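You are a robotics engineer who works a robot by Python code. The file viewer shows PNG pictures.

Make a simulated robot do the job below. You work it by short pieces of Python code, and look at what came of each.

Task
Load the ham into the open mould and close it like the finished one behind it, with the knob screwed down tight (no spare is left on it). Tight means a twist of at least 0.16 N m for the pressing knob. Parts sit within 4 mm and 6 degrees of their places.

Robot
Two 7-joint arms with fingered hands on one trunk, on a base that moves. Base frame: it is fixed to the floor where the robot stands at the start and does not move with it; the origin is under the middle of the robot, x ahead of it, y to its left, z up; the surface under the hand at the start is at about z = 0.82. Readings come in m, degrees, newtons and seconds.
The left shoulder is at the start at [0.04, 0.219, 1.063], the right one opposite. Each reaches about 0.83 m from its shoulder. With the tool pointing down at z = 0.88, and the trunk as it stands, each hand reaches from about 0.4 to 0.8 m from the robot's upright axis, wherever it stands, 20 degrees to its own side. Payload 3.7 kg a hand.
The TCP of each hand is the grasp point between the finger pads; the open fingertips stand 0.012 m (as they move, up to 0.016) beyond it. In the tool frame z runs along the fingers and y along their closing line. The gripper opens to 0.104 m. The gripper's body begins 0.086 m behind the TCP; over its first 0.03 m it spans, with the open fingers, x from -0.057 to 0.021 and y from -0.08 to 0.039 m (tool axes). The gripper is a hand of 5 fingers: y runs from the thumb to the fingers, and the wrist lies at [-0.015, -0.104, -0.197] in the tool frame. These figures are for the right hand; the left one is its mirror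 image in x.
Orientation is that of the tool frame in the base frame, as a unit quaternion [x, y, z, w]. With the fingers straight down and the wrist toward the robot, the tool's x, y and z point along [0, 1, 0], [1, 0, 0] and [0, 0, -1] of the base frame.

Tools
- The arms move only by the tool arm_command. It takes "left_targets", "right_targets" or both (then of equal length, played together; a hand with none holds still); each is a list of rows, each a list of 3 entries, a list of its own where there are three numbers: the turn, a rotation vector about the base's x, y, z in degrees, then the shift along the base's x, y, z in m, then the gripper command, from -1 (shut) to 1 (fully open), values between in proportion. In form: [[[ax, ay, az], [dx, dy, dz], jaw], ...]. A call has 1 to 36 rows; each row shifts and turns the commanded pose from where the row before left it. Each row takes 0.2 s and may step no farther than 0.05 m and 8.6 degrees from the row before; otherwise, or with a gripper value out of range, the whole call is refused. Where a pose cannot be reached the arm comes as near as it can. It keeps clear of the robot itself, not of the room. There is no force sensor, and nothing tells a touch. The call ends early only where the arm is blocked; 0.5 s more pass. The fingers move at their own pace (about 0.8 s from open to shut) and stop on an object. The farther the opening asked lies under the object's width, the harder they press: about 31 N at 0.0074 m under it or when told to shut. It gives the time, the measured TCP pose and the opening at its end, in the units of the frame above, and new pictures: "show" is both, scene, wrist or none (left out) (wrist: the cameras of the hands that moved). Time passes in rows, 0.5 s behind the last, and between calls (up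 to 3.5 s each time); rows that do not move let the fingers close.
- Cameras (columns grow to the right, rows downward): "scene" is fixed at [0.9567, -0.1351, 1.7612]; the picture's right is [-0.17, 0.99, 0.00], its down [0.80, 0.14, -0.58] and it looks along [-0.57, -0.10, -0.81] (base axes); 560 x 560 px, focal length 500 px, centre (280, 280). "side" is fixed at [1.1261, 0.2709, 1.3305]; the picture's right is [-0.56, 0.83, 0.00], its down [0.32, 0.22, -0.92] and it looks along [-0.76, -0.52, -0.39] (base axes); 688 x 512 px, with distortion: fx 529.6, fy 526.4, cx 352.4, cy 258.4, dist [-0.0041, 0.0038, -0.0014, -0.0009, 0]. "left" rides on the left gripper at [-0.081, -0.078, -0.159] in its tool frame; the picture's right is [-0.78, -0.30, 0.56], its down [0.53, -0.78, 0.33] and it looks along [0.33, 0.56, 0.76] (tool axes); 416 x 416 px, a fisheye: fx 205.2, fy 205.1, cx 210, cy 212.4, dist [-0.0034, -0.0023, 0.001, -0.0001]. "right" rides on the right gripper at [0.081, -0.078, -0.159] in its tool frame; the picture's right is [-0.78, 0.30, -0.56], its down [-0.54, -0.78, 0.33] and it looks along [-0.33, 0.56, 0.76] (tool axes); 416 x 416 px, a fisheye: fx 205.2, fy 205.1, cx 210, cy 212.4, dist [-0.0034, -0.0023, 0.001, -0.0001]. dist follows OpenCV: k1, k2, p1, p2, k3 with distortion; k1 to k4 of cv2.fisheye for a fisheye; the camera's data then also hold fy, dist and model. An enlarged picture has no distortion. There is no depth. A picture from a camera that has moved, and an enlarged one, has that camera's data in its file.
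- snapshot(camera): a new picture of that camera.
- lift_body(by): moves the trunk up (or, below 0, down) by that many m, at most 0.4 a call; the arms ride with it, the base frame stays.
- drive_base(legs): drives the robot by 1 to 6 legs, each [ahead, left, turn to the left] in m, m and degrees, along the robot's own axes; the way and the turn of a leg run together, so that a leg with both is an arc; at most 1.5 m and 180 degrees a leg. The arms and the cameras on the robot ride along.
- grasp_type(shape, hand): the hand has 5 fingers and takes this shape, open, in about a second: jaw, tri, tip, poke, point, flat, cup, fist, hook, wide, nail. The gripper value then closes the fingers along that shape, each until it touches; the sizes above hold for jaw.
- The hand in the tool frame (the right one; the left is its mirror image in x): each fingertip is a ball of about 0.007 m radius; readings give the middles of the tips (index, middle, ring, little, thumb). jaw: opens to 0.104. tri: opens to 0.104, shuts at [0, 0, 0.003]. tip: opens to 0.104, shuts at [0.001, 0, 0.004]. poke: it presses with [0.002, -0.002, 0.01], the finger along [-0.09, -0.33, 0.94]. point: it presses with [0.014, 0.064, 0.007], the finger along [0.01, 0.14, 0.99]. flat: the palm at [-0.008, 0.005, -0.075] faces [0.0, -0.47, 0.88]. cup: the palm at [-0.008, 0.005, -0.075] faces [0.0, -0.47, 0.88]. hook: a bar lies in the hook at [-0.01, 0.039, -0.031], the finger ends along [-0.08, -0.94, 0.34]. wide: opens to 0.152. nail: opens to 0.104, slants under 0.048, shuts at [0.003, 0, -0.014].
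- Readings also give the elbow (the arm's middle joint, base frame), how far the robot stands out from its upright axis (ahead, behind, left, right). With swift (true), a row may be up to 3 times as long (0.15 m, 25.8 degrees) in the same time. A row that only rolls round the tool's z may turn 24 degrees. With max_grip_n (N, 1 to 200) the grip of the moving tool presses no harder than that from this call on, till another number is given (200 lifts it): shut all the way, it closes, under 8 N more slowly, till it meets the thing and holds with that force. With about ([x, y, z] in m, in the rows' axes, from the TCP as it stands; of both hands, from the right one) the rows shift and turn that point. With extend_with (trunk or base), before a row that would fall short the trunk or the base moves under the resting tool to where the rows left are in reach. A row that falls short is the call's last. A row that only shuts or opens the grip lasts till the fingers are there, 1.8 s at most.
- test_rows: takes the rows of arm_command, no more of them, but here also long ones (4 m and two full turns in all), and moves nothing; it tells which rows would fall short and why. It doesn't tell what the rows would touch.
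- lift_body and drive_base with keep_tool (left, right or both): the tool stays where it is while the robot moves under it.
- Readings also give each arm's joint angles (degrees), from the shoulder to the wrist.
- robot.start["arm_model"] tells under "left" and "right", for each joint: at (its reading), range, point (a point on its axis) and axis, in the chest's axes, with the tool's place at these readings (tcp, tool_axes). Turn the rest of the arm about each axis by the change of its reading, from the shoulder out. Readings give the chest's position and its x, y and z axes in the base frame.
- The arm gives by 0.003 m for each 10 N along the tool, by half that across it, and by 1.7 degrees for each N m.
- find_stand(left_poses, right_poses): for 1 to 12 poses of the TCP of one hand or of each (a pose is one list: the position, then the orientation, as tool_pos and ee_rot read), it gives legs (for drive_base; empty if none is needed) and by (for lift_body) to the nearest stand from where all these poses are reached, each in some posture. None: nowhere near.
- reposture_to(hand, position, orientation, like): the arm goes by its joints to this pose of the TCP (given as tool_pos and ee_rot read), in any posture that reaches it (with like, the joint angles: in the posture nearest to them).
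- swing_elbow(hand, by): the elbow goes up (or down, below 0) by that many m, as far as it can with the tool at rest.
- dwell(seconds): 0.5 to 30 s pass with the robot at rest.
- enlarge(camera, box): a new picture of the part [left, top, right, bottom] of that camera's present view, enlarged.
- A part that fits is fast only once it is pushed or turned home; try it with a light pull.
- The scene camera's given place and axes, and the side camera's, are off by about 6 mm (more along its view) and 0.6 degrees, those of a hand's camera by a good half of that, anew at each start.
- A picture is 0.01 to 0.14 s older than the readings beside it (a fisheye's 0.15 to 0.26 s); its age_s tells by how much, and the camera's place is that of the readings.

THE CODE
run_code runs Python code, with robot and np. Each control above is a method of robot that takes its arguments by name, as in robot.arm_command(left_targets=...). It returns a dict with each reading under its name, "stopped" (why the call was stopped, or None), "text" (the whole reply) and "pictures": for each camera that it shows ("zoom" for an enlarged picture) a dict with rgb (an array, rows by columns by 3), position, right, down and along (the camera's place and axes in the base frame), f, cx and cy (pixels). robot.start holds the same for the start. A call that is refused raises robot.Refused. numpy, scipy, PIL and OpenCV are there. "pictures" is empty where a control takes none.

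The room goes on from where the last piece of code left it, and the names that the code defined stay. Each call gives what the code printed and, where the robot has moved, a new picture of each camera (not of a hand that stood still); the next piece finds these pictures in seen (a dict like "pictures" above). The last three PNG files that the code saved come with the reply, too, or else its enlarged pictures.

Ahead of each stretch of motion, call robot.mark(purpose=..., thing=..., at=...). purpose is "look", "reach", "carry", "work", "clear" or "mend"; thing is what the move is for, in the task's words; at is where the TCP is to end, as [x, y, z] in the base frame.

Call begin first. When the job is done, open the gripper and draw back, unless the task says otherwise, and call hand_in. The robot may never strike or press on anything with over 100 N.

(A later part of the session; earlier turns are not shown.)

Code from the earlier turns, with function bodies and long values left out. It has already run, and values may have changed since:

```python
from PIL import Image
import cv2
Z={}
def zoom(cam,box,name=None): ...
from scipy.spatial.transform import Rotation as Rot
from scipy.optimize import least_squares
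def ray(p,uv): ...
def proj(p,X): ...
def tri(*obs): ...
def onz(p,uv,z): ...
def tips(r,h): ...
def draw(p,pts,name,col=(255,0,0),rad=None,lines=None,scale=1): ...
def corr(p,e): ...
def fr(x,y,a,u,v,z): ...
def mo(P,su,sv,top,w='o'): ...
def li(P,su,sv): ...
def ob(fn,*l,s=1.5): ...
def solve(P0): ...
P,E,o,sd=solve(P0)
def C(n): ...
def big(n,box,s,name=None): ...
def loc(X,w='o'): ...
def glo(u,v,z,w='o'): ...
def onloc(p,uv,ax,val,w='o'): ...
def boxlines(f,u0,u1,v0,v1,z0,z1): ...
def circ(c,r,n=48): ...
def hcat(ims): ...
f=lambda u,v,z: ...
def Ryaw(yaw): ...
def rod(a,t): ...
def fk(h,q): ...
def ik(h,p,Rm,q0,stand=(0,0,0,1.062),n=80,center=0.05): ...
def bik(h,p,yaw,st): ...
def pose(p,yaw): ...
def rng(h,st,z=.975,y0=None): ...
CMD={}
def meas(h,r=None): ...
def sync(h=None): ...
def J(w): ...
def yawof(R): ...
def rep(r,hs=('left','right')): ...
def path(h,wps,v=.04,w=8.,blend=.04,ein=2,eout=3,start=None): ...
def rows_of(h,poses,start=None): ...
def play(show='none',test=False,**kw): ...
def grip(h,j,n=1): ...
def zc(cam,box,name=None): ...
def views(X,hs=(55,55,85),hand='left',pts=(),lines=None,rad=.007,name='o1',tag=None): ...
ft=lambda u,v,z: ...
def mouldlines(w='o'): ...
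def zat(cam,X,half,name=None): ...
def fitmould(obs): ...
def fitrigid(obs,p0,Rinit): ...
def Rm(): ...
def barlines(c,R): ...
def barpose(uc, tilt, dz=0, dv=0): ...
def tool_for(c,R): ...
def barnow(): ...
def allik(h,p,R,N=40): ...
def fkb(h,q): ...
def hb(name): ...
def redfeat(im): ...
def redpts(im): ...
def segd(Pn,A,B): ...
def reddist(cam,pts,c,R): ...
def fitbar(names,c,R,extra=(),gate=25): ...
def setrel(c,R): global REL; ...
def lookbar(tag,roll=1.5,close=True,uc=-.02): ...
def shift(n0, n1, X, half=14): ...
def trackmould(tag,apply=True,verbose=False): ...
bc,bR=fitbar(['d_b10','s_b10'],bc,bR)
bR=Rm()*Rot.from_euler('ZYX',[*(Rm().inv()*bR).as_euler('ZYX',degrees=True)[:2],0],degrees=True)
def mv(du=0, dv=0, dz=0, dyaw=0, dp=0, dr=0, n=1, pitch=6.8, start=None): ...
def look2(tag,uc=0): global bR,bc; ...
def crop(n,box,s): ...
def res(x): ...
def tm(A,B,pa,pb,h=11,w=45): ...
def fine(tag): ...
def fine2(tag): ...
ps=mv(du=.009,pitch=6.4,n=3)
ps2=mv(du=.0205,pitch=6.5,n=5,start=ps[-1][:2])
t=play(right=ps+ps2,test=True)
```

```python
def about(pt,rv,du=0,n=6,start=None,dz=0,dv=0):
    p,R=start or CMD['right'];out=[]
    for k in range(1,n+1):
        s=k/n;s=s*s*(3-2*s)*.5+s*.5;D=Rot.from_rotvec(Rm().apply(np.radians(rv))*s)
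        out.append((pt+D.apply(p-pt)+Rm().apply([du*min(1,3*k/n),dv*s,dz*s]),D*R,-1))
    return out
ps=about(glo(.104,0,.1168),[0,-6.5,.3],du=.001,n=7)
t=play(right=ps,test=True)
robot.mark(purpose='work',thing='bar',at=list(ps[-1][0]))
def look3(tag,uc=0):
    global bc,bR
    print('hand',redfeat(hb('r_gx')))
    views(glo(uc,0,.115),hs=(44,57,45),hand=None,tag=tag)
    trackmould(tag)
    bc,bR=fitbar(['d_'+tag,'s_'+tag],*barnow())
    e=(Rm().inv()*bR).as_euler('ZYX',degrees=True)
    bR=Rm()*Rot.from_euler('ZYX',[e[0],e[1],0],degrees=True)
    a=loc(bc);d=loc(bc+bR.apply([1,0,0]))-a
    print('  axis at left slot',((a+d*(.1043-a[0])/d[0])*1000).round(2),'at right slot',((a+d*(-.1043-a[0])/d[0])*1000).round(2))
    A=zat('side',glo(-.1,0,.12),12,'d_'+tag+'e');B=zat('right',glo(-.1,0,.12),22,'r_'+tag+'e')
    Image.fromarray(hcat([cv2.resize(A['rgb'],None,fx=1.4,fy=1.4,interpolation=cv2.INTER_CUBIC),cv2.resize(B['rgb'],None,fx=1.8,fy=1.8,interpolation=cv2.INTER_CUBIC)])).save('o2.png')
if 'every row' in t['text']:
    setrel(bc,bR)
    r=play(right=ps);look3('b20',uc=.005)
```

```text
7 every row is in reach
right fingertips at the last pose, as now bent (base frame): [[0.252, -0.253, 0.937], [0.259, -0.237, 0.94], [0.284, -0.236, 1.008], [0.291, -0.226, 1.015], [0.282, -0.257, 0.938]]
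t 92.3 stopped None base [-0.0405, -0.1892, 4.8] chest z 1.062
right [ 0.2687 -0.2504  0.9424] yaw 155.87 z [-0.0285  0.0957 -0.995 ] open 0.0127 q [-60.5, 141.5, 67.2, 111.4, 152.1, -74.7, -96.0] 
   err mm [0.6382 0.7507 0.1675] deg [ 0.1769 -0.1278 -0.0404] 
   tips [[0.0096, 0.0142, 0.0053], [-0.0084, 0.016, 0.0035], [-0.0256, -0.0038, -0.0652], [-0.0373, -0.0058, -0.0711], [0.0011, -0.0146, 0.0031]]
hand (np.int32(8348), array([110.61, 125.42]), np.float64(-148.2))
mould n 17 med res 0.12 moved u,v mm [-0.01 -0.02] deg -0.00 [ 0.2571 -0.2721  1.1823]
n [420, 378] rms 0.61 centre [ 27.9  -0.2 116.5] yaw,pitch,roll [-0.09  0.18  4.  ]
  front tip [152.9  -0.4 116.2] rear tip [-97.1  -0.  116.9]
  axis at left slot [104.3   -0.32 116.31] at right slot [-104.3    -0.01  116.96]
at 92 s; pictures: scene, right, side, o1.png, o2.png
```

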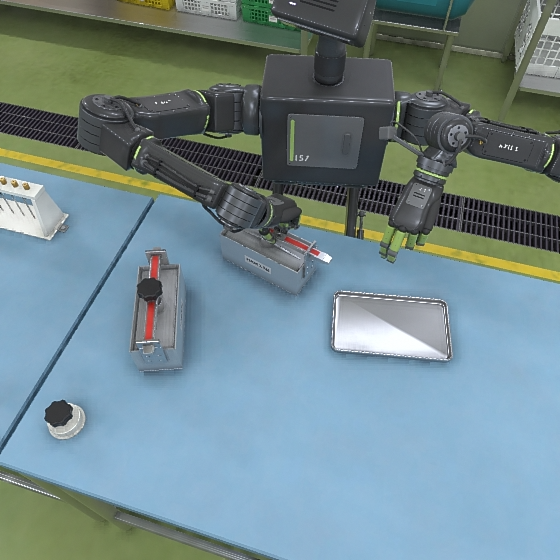

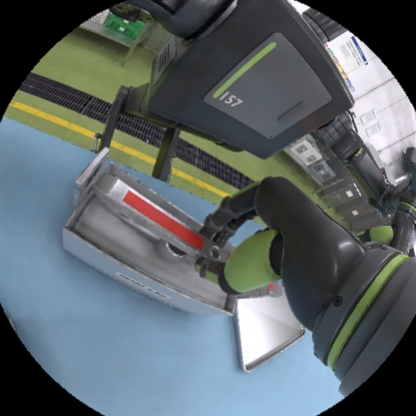

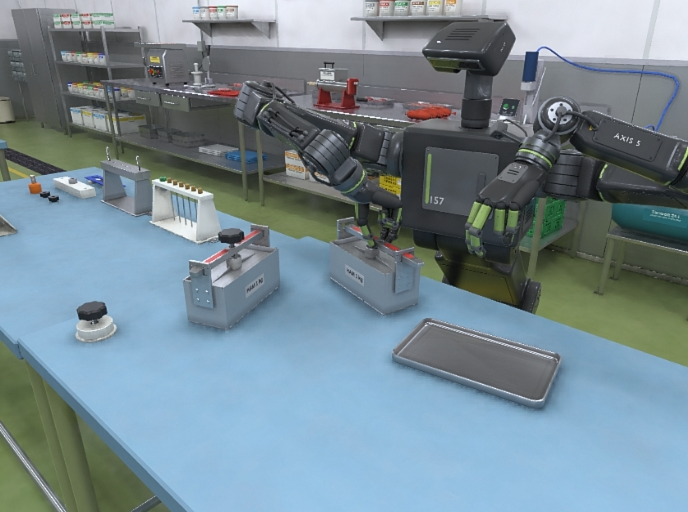

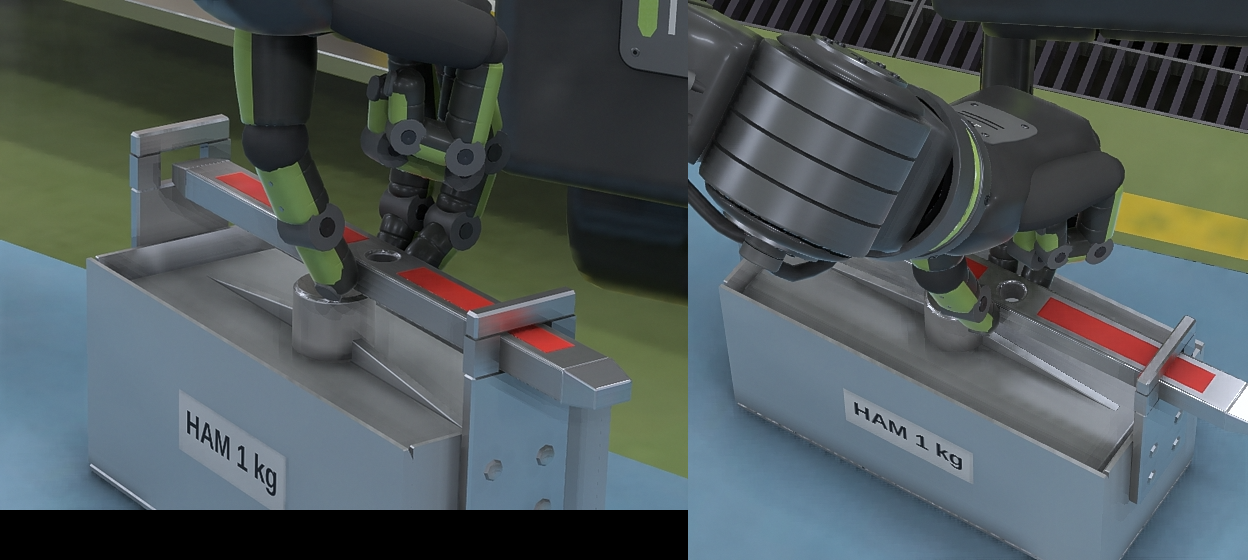

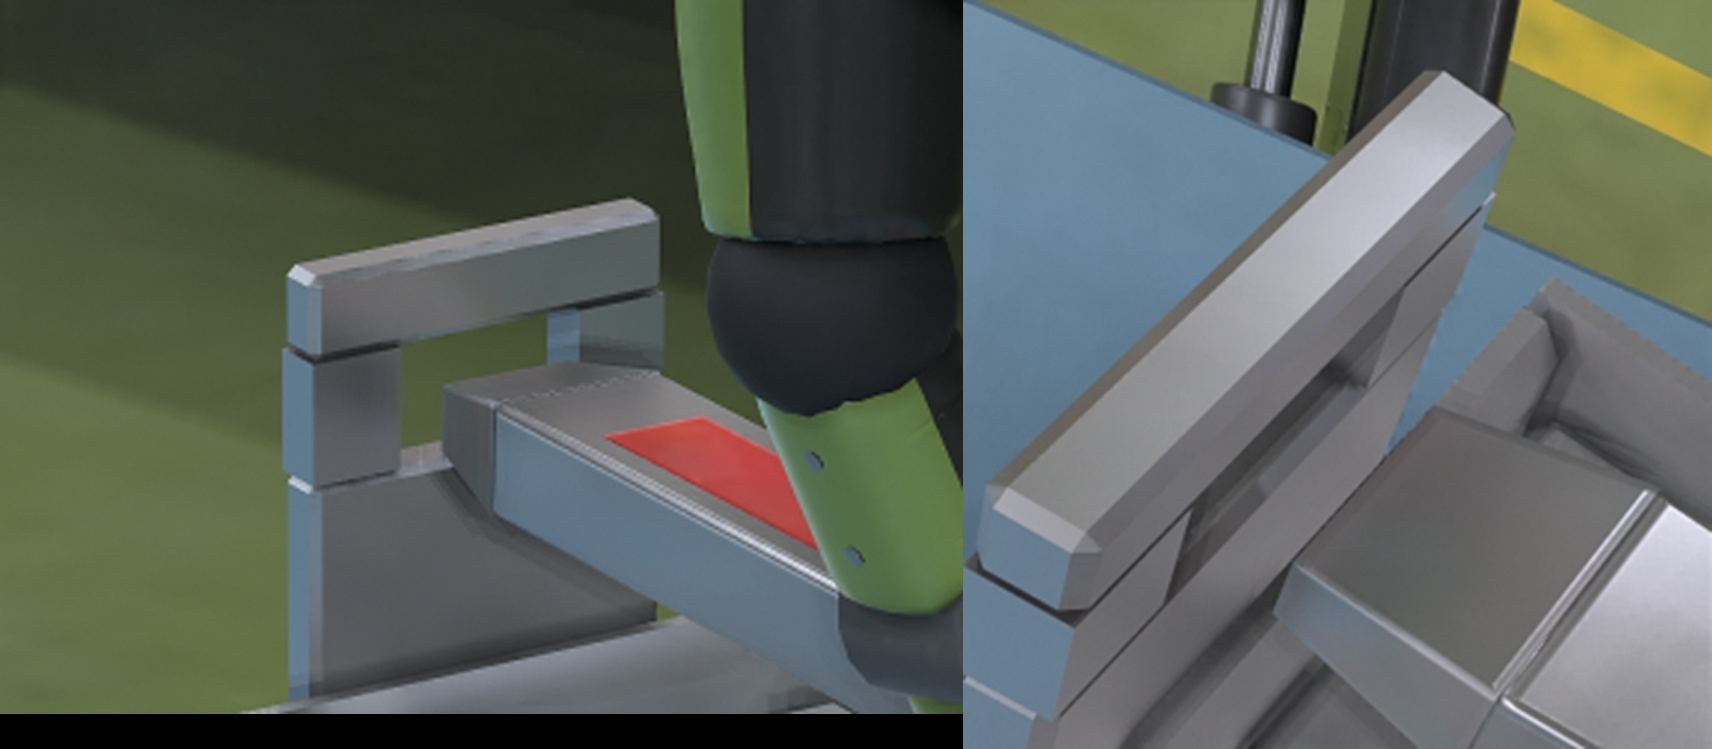

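```python
cw={'d':lambda p:np.array(p)/1.4,'r':lambda p:(np.array(p)-[963,0])/1.8}
def fitR(tag,ear,pts):
    def res(x):
        cams={c:corr(Z[c+'_'+tag+'e'],E[c]+x[6*i:6+6*i]) for i,c in enumerate('dr')}
        r=[proj(cams[c],glo(-.107+q[0]*.006,np.sign(q[1])*(.02105 if abs(q[1])==2 else .01066),.117+(q[2]-.5)*.013))-cw[c](uv) for c,q,uv in ear]
        for i,(k,l) in enumerate(pts.items()): r+=[proj(cams[c],glo(*x[12+3*i:15+3*i]))-cw[c](uv) for c,uv in l]
        return np.r_[np.concatenate(r)/np.array(1.),x[:12]/np.tile([.002]*3+[.005]*3,2)]
    o=least_squares(res,np.r_[np.zeros(12),np.tile([-.09,0,.117],len(pts))],x_scale=.001)
    print('rms',np.sqrt(np.mean(o.fun**2)))
    Q={k:o.x[12+3*i:15+3*i]*1000 for i,k in enumerate(pts)}
    for k in Q: print(k,Q[k].round(2))
    return o.x,Q
earR=[('d',(1,-2,1),(314,362)),('d',(1,-2,0),(314,483)),('d',(1,-1,1),(400,345)),('d',(1,-1,0),(399,468)),('d',(1,1,1),(580,308)),('d',(1,2,1),(664,291)),('d',(0,-2,1),(283,348)),('d',(0,-2,0),(283,470)),
('r',(1,-2,1),(1076,627)),('r',(1,-2,0),(1053,720)),('r',(1,-1,1),(1191,509)),('r',(1,-1,0),(1166,601)),('r',(1,1,1),(1401,288)),('r',(1,1,0),(1371,388)),('r',(1,2,1),(1495,196)),('r',(0,-2,1),(966,567))]
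ptsR={'s-':[('d',(497,406)),('r',(1503,697))],'s+':[('d',(657,372)),('r',(1657,491))],'t-':[('d',(444,384)),('r',(1294,565))],'t+':[('d',(568,362)),('r',(1434,407))]}
xR,QR=fitR('b20',earR,ptsR)
```

```text
rms 1.0320161223044682
s- [-81.79 -11.13 123.09]
s+ [-82.15   8.1  123.02]
t- [-95.52  -9.1  120.71]
t+ [-95.7    6.11 120.29]
at 92 s; pictures: none, as the robot has not moved
```

```python
ps=about(glo(.104,0,.1168),[0,0,-.45],n=1)
ps+=mv(du=-.0165,pitch=0,n=5,start=ps[-1][:2])
robot.mark(purpose='work',thing='bar',at=list(ps[-1][0]))
r=play(right=ps);look3('b21',uc=.0)
```

```text
t 93.8 stopped None base [-0.0405, -0.1892, 4.8] chest z 1.062
right [ 0.2618 -0.2651  0.9424] yaw 155.36 z [-0.0292  0.0975 -0.9948] open 0.0127 q [-59.6, 138.2, 66.5, 114.0, 151.5, -75.0, -95.8] 
   err mm [0.5788 1.0953 0.1675] deg [ 0.2677 -0.0423 -0.0979] 
   tips [[0.0096, 0.0142, 0.0053], [-0.0084, 0.016, 0.0035], [-0.0256, -0.0038, -0.0652], [-0.0373, -0.0058, -0.0711], [0.0011, -0.0146, 0.0031]]
hand (np.int32(8346), array([110.9 , 124.85]), np.float64(-147.93))
mould n 18 med res 0.11 moved u,v mm [0.02 0.02] deg -0.01 [ 0.2571 -0.2721  1.1821]
n [407, 372] rms 0.57 centre [ 11.    0.9 116.4] yaw,pitch,roll [-0.68  0.23  4.06]
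  front tip [136.   -0.6 115.9] rear tip [-114.     2.4  116.9]
  axis at left slot [104.3   -0.21 116.04] at right slot [-104.3     2.26  116.89]
at 94 s; pictures: scene, right, side, o1.png, o2.png
```

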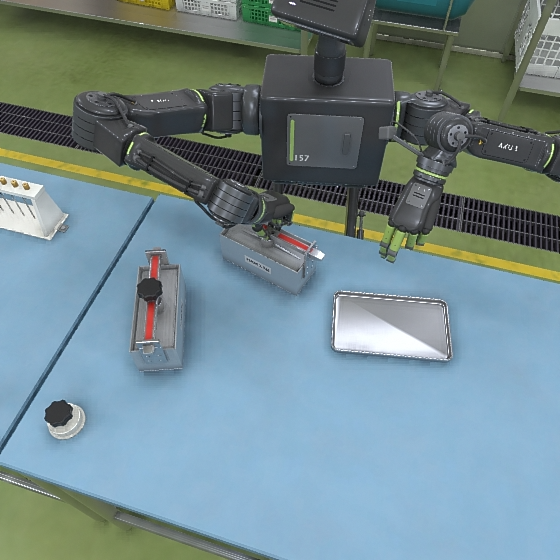

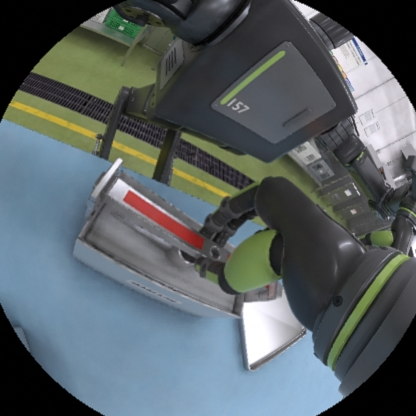

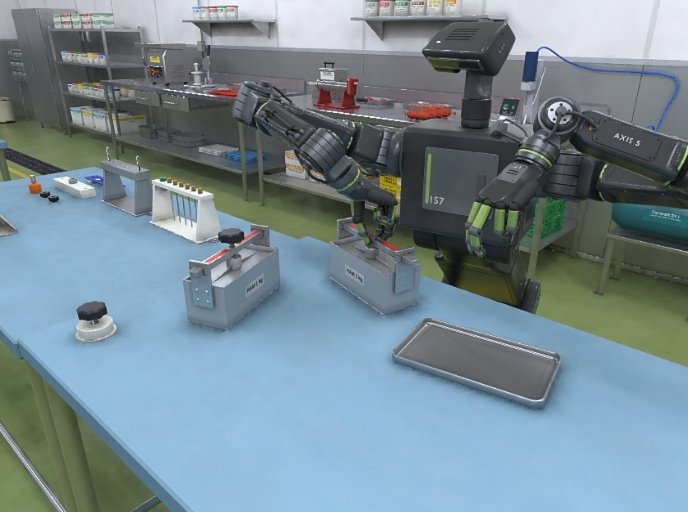

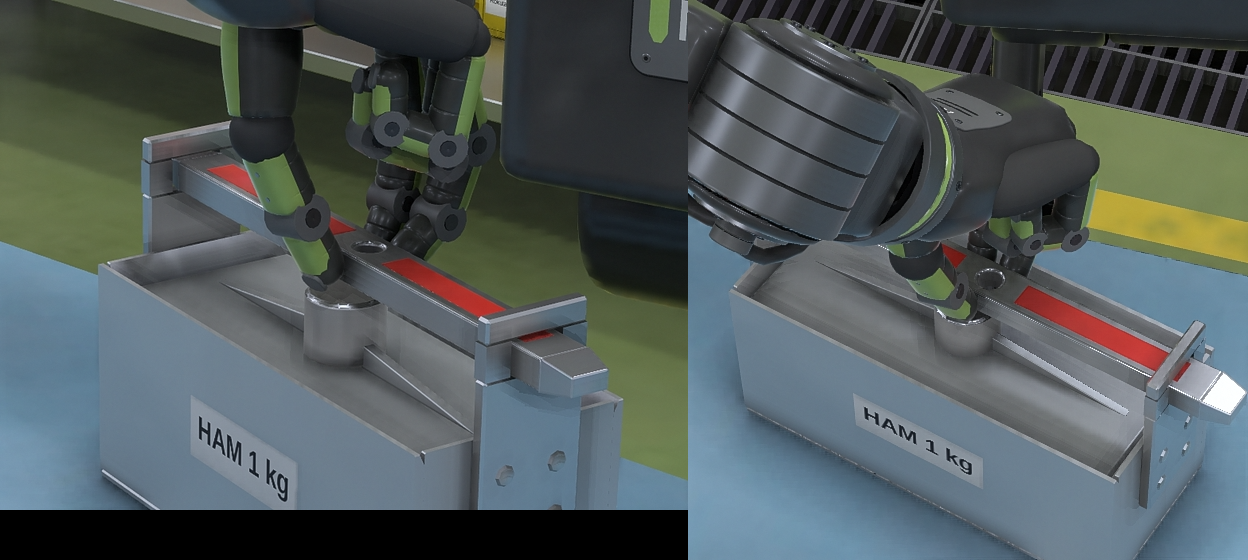

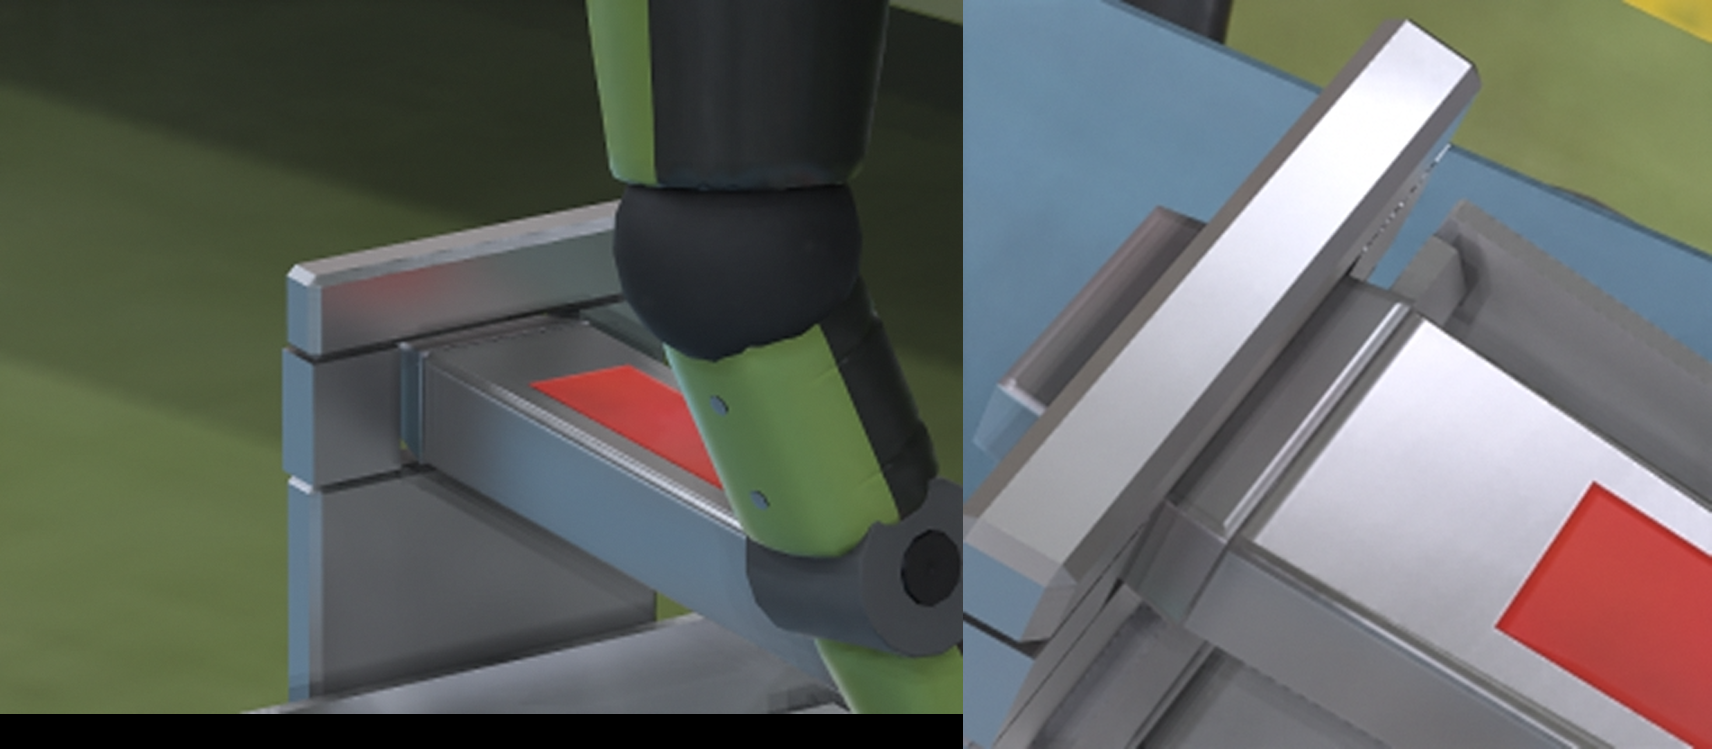

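```python
earR2=[e for e in earR if e[0]=='d']+[('r',(1,-2,1),(1034,657)),('r',(0,-2,1),(963,615)),('r',(1,2,1),(1451,146)),('r',(1,-1,0),(1118,582)),('r',(1,1,0),(1363,279))]
ptsR2={'r-':[('d',(530,385)),('r',(1493,629))],'r+':[('d',(629,365)),('r',(1594,481))],'s-':[('d',(422,351)),('r',(1232,545))],'sb-':[('d',(420,465)),('r',(1184,625))]}
xR,QR=fitR('b21',earR2,ptsR2)
cm=corr(Z['d_b21e'],E['d']+xR[:6])
for u in (-.0985,-.099,-.0995): print(u,onloc(cm,cw['d']((421,408)),0,u))
```

```text
rms 6.556399808151613
r- [-83.82  -6.75 123.49]
r+ [-83.7    5.06 123.43]
s- [-97.49 -10.68 123.82]
sb- [-97.31 -11.32 111.77]
-0.0985 [-98.5    -10.0179 117.3857]
-0.099 [-99.      -9.7004 117.1754]
-0.0995 [-99.5     -9.3829 116.9652]
at 94 s; pictures: none, as the robot has not moved
```

```python
x20,_=fitR('b20',earR,ptsR)
cr=corr(Z['r_b20e'],E['r']+x20[6:12])
TOP=[onloc(cr,cw['r'](uv),2,.1325)/1000 for uv in ((1440,71),(1502,112),(1088,533),(1009,487))];print(np.array(TOP)*1000)
def fitR2(tag,rpts,pts):
    cd=corr(Z['d_'+tag+'e'],E['d']+x20[:6])
    def res(x): return np.r_[np.concatenate([proj(corr(Z['r_'+tag+'e'],E['r']+x20[6:12]+x),glo(*q))-cw['r'](uv) for q,uv in rpts]),x/([.001]*3+[.004]*3)]
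    o=least_squares(res,np.zeros(6),x_scale=.001);print(o.fun.round(1))
    cams={'d':cd,'r':corr(Z['r_'+tag+'e'],E['r']+x20[6:12]+o.x)}
    for k,l in pts.items():
        X,e=tri(*[(cams[c],cw[c](uv)) for c,uv in l]);print(k,(loc(X)*1000).round(2),e)
fitR2('b21',[(TOP[0],(1407,19)),(TOP[1],(1471,66)),(TOP[2],(1061,572)),((-.101,-.02105,.1235),(1034,657)),((-.101,.02105,.1235),(1451,146))],ptsR2)
```

```text
rms 1.0314333914849643
s- [-81.79 -11.12 123.09]
s+ [-82.15   8.1  123.01]
t- [-95.52  -9.1  120.71]
t+ [-95.7    6.11 120.29]
[[-106.1399   19.9256  132.5   ]
 [-102.1369   20.066   132.5   ]
 [-102.0162  -20.0525  132.5   ]
 [-106.0956  -20.0283  132.5   ]]
[-1.2  1.4 -0.  -0.6  0.3 -3.2  0.7  2.6  0.2  0.   0.7 -0.8  2.3 -0.5  0.7 -1.7]
r- [-83.86  -6.07 123.68] [0.1, 0.1]
r+ [-83.86   5.87 123.67] [0.3, 0.3]
s- [-97.18 -10.25 124.11] [0.3, 0.3]
sb- [-97.33 -10.09 111.97] [0.5, 0.5]
at 94 s; pictures: none, as the robot has not moved
```

```python
ps=about(glo(.104,0,.1168),[0,-.2,0],n=1)
ps+=mv(du=-.0062,pitch=0,n=5,start=ps[-1][:2])
robot.mark(purpose='work',thing='bar',at=list(ps[-1][0]))
r=play(right=ps);look3('b22',uc=.0)
```

```text
t 95.0 stopped None base [-0.0405, -0.1892, 4.8] chest z 1.062
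right [ 0.2595 -0.271   0.9427] yaw 155.36 z [-0.0292  0.0975 -0.9948] open 0.0127 q [-59.3, 137.2, 66.2, 114.8, 151.3, -75.3, -95.8] 
   err mm [0.6345 0.9477 0.8059] deg [ 0.0827  0.0337 -0.0978] 
   tips [[0.0096, 0.0142, 0.0053], [-0.0084, 0.016, 0.0035], [-0.0256, -0.0038, -0.0652], [-0.0373, -0.0058, -0.0711], [0.0011, -0.0146, 0.0031]]
hand (np.int32(8348), array([110.86, 124.68]), np.float64(-147.86))
mould n 18 med res 0.11 moved u,v mm [ 0.01 -0.01] deg -0.00 [ 0.2571 -0.2721  1.1821]
n [380, 363] rms 0.49 centre [  5.5   0.6 116.4] yaw,pitch,roll [-0.36  0.33  4.26]
  front tip [130.4  -0.2 115.7] rear tip [-119.5    1.4  117.2]
  axis at left slot [104.3   -0.02 115.87] at right slot [-104.3     1.28  117.06]
at 95 s; pictures: scene, right, side, o1.png, o2.png
```

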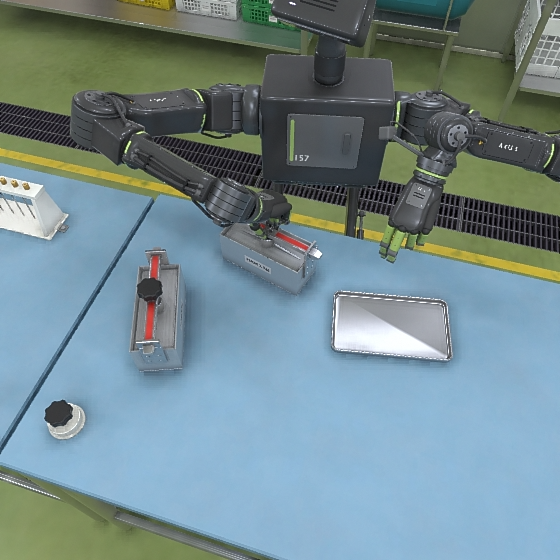

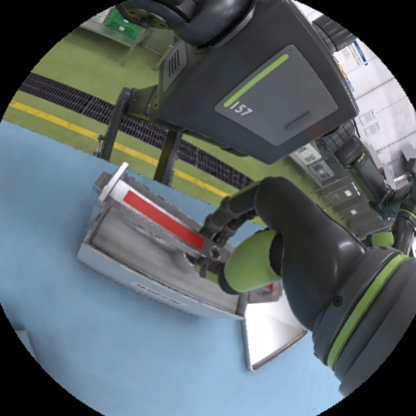

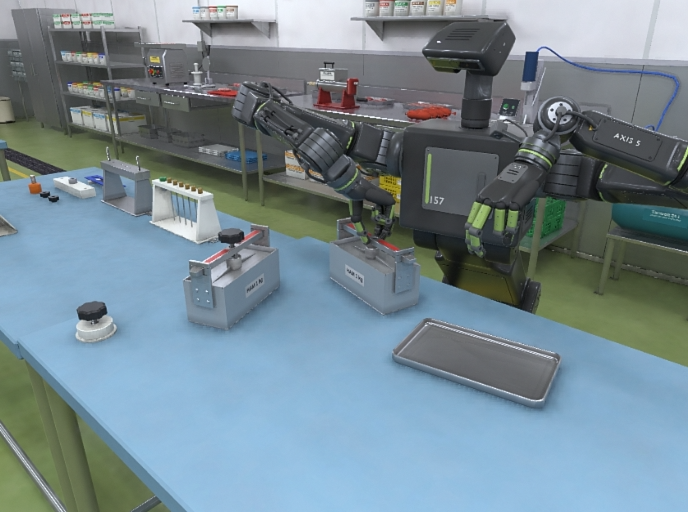

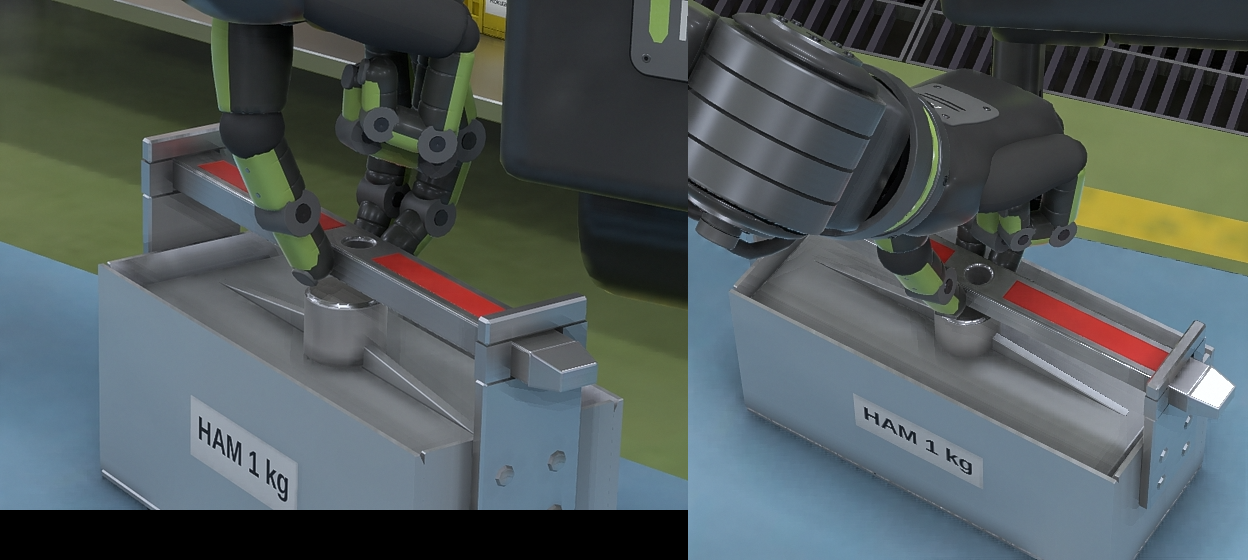

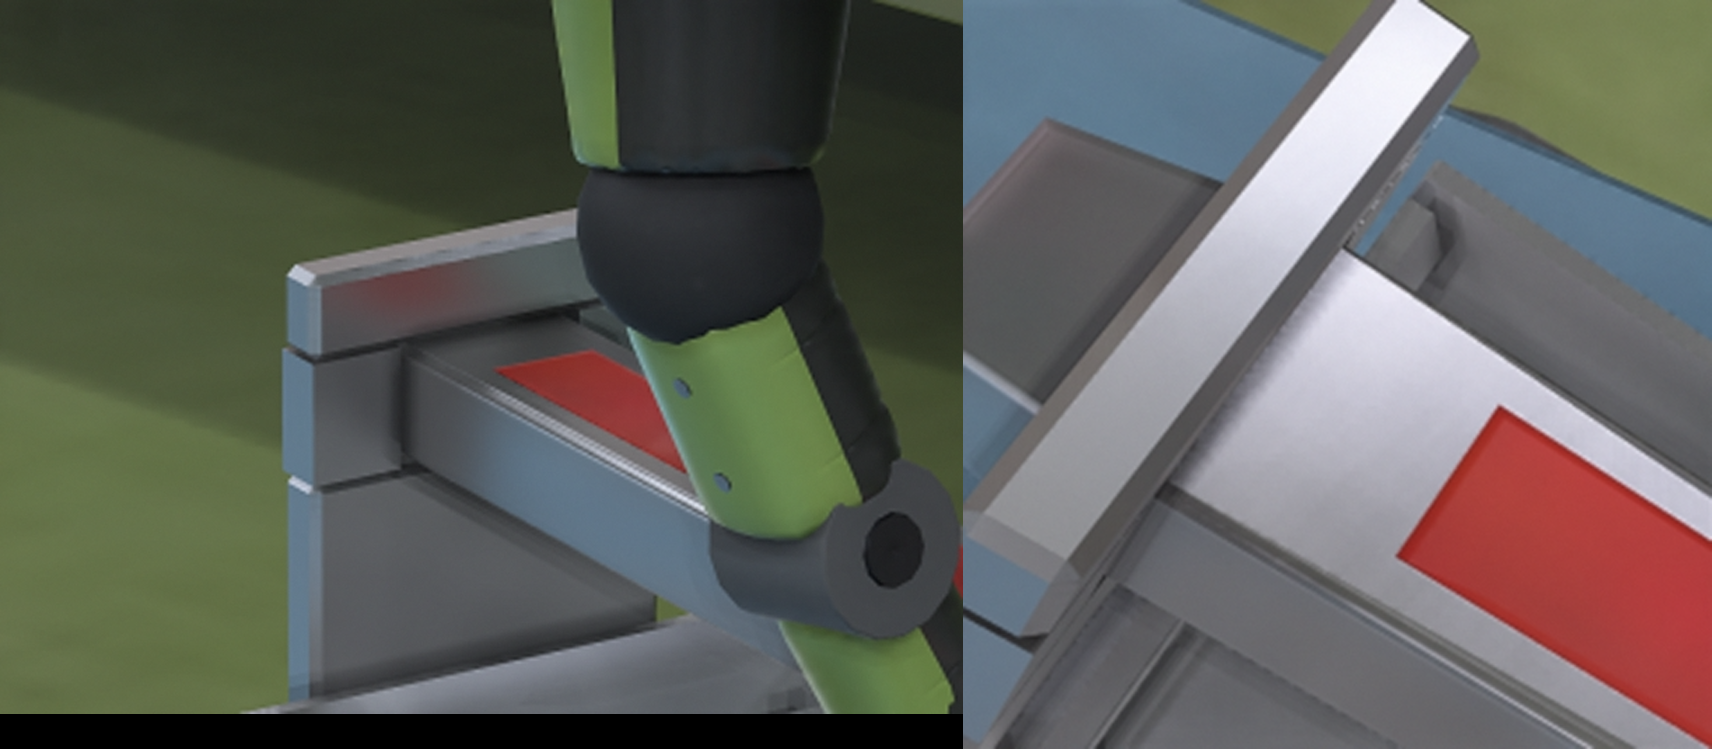

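```python
ps=mv(du=-.0062,dz=-.0003,pitch=0,n=3)
robot.mark(purpose='work',thing='bar',at=list(ps[-1][0]))
r=play(right=ps);look3('b23',uc=.0)
```

```text
t 96.0 stopped None base [-0.0405, -0.1892, 4.8] chest z 1.062
right [ 0.2569 -0.2778  0.9433] yaw 155.36 z [-0.0292  0.0975 -0.9948] open 0.0128 q [-59.0, 135.8, 66.0, 115.8, 151.1, -75.6, -95.9] 
   err mm [ 0.3841 -0.1148  1.7059] deg [ 0.0827  0.0337 -0.0978] 
   tips [[0.0096, 0.0142, 0.0053], [-0.0084, 0.016, 0.0035], [-0.0256, -0.0038, -0.0652], [-0.0373, -0.0058, -0.0711], [0.0011, -0.0146, 0.0031]]
hand (np.int32(8345), array([110.77, 125.  ]), np.float64(-147.99))
mould n 20 med res 0.11 moved u,v mm [0. 0.] deg 0.01 [ 0.2571 -0.2721  1.1822]
n [399, 396] rms 0.50 centre [ -2.   1. 116.] yaw,pitch,roll [-0.58  0.06  4.43]
  front tip [123.   -0.3 115.9] rear tip [-126.9    2.2  116.1]
  axis at left slot [104.3   -0.13 115.89] at right slot [-104.3     1.99  116.1 ]
at 96 s; pictures: scene, right, side, o1.png, o2.png
```

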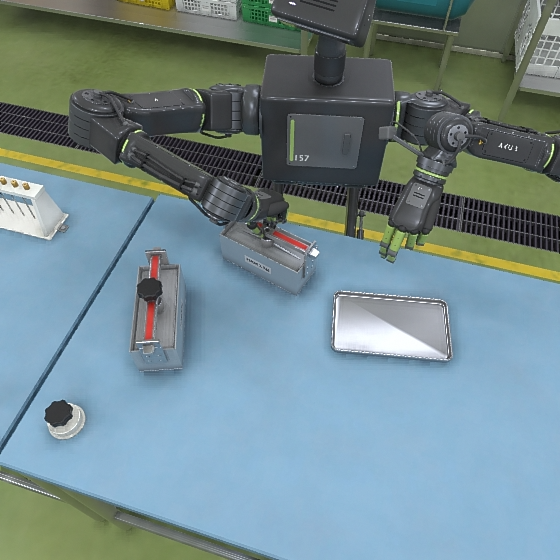

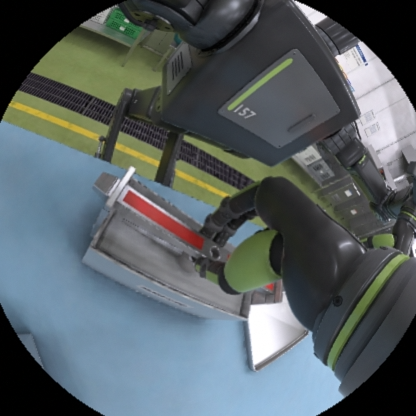

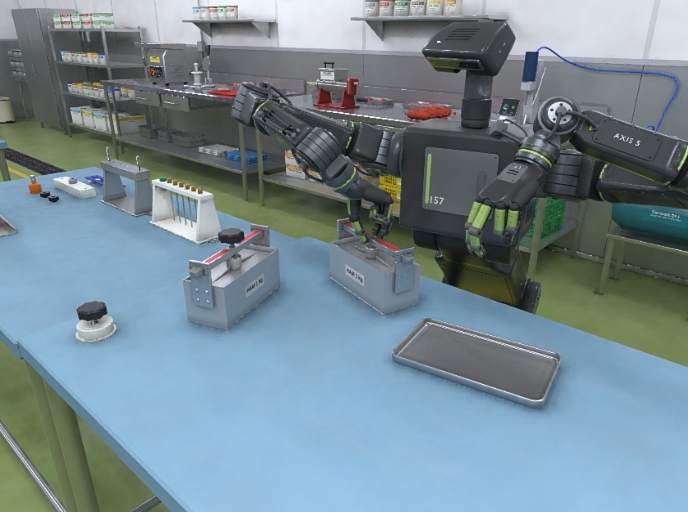

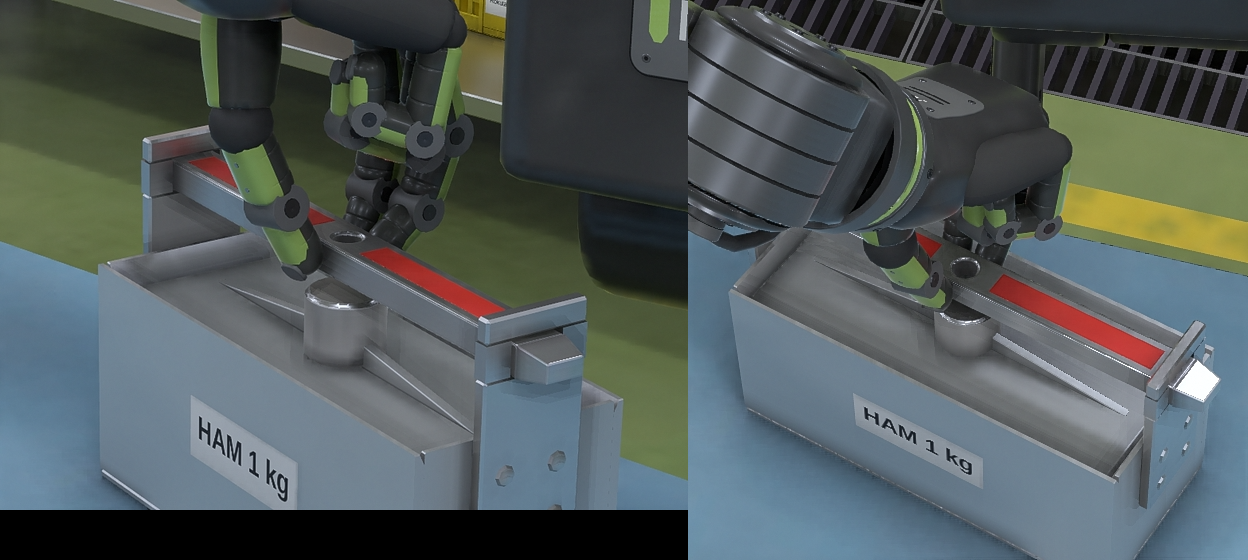

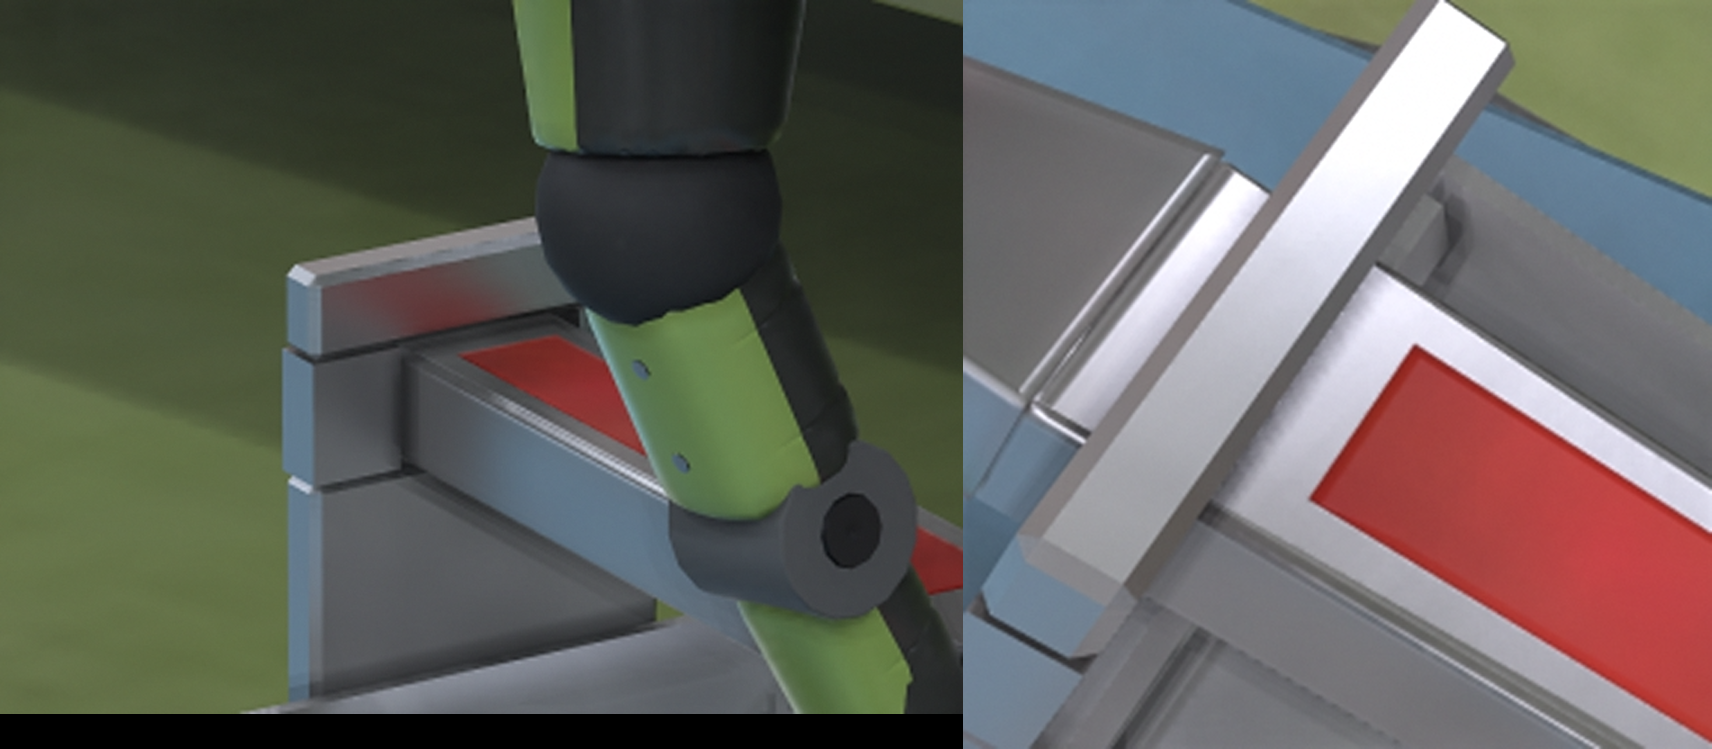

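```python
def rect(cam,c,z,half=.035,n=560):
    g=np.linspace(-half,half,n);X,Y=np.meshgrid(g,-g);Pn=np.stack([c[0]+X.ravel(),c[1]+Y.ravel(),np.full(n*n,z)],1)
    uv=proj(cam,Pn).astype(np.float32)-.5
    return cv2.remap(cam['rgb'],uv[:,0].reshape(n,n),uv[:,1].reshape(n,n),cv2.INTER_CUBIC)
kc=np.array([P['kx'],P['ky']])
ims=[np.clip((rect(C(n),kc,.8752)/255.)**.55*255,0,255).astype(np.uint8) for n in ('s_knob','d_knob2')]
for im in ims: cv2.circle(im,(280,280),int(.0225/.035*280),(0,255,0),1);cv2.drawMarker(im,(280,280),(0,255,0))
Image.fromarray(np.hstack(ims)).save('o1.png')
for y in (-25,0,15,30):
    kg=np.r_[kc,.870];p,R=CMD['right']
    pl=path('right',[(p+[0,0,.075],Ryaw(150),None),([.46,-.44,1.035],Ryaw((150+y)/2),None),(kg+[-.01,.005,.07],Ryaw(y),None),(kg,None,None)],v=.045,w=8.4)
    print(y,len(pl),robot.test_rows(right_targets=rows_of('right',pl[1::2]+[pl[-1]]))['text'].split('\n')[0])
```

```text
-25 27 right hand would fall short: row 13, 14 (row 13: joint 1, 2 at its end (1 is at the shoulder); short by 0.042 m and 0.0 degrees; another posture of the arm reaches the last pose; with extend_with the robot looks for a place from which the rows are in reach)
0 24 right hand would fall short: row 11, 12, 13 (row 11: joint 1, 2 at its end (1 is at the shoulder); short by 0.02 m and 3.0 degrees; another posture of the arm reaches the last pose; with extend_with the robot looks for a place from which the rows are in reach)
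15 22 right hand would fall short: row 10, 11, 12 (row 10: joint 1, 2, 5 at its end (1 is at the shoulder); short by 0.051 m and 7.0 degrees; no clear posture reaches the last pose from here; it does with the base 0.1 m ahead and 0.0 to the left; it does with the tool turned by [8.0, -29.0, 0.0] degrees about the base axes; with extend_with the robot looks for a place from which the rows are in reach)
30 20 right hand would fall short: row 8, 9, 10, 11 (row 8: joint 1, 5 at its end (1 is at the shoulder); short by 0.031 m and 6.0 degrees; no clear posture reaches the last pose from here; it does with the base 0.1 m ahead and 0.0 to the left; it does with the tool turned by [-8.0, -29.0, 0.0] degrees about the base axes; with extend_with the robot looks for a place from which the rows are in reach)
at 96 s; pictures: scene, side, o1.png
```

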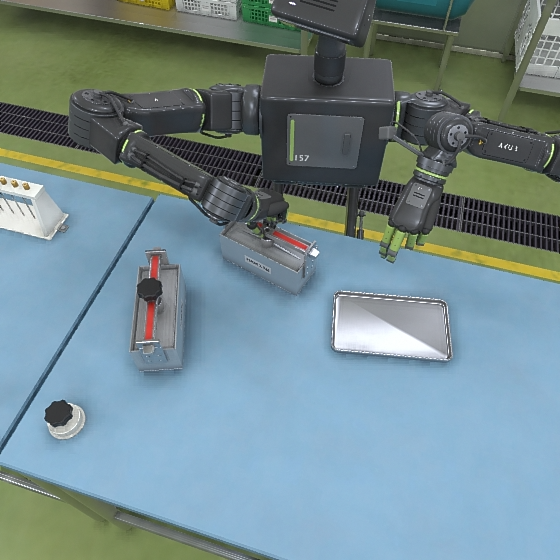

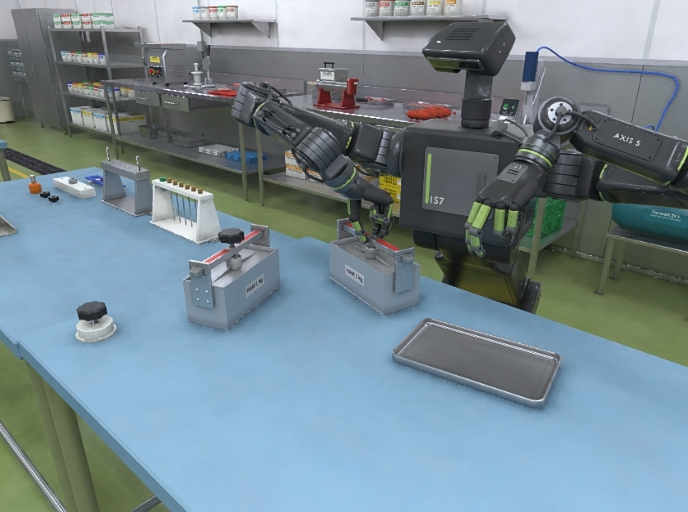

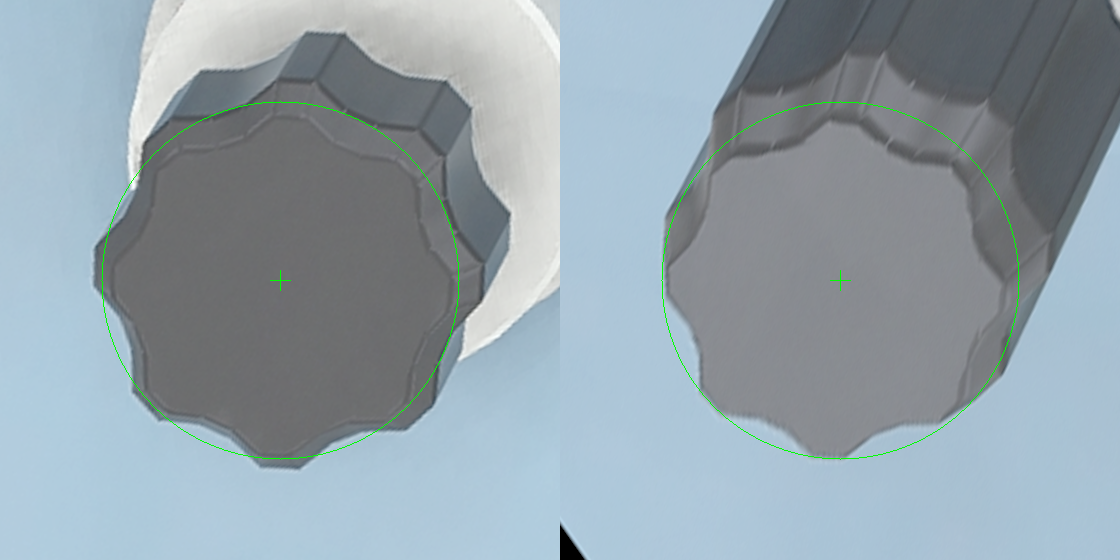

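```python
kc=np.array([.694,-.5874]);kg=np.r_[kc,.8705];ky=-23.5
for q,mg,el in allik('right',kg+[-.005,0,.06],Ryaw(ky),N=25): print(np.degrees(q).round(),round(mg),el.round(2))
p,R=CMD['right']
def cand(mid,ymid,zm=1.03):
    return path('right',[(p+[0,0,.07],Ryaw(150),J(.04)),([mid[0],mid[1],zm],Ryaw(ymid),J(.06)),([.53,-.62,1.01],Ryaw(ky+10),J(.068)),(kg+[-.012,0,.065],Ryaw(ky),J(.068)),(kg,None,None)],v=.045,w=8.4,blend=.05)
for mid,ym in (((.33,-.55),60),((.33,-.6),40),((.36,-.55),20),((.3,-.6),70),((.38,-.62),20),((.4,-.5),10)):
    pl=cand(mid,ym)
    print(mid,ym,len(pl),robot.test_rows(right_targets=rows_of('right',pl[:36]))['text'].split('\n')[0][:200])
```

```text
[ 86.  34. -54.  34.  45. -71.  24.] 32 [ 0.3  -0.54  1.06]
[ 81.  28. -26.  34.  22. -76.  17.] 32 [ 0.31 -0.52  1.04]
[ 80.  15.  20.  34. -20. -76.   2.] 32 [ 0.33 -0.47  1.03]
[ 86.   7.  53.  34. -51. -70.  -7.] 30 [ 0.33 -0.43  1.06]
[ 99.   4.  99.  34. -96. -56. -11.] 27 [ 0.33 -0.42  1.11]
[ 100.   36. -100.   34.  -99.   61. -150.] 22 [ 0.29 -0.55  1.11]
[ 97.   4.  92.  34.  91.  58. 169.] 3 [ 0.33 -0.42  1.1 ]
(0.33, -0.55) 60 29 right hand would fall short: row 27, 28, 29 (row 27: joint 1, 2 at its end (1 is at the shoulder); short by 0.012 m and 0.0 degrees; another posture of the arm reaches the last pose; with extend_with 
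(0.33, -0.6) 40 29 right hand would fall short: row 27, 28, 29 (row 27: joint 1, 2 at its end (1 is at the shoulder); short by 0.012 m and 0.0 degrees; another posture of the arm reaches the last pose; with extend_with 
(0.36, -0.55) 20 29 right hand would fall short: row 27, 28, 29 (row 27: joint 1, 2 at its end (1 is at the shoulder); short by 0.012 m and 0.0 degrees; another posture of the arm reaches the last pose; with extend_with 
(0.3, -0.6) 70 29 right hand would fall short: row 27, 28, 29 (row 27: joint 1, 2 at its end (1 is at the shoulder); short by 0.012 m and 0.0 degrees; another posture of the arm reaches the last pose; with extend_with 
(0.38, -0.62) 20 29 right hand would fall short: row 27, 28, 29 (row 27: joint 1, 2 at its end (1 is at the shoulder); short by 0.012 m and 0.0 degrees; another posture of the arm reaches the last pose; with extend_with 
(0.4, -0.5) 10 30 right hand would fall short: row 28, 29, 30 (row 28: joint 1, 2 at its end (1 is at the shoulder); short by 0.012 m and 0.0 degrees; another posture of the arm reaches the last pose; with extend_with
at 96 s; pictures: scene, side
```

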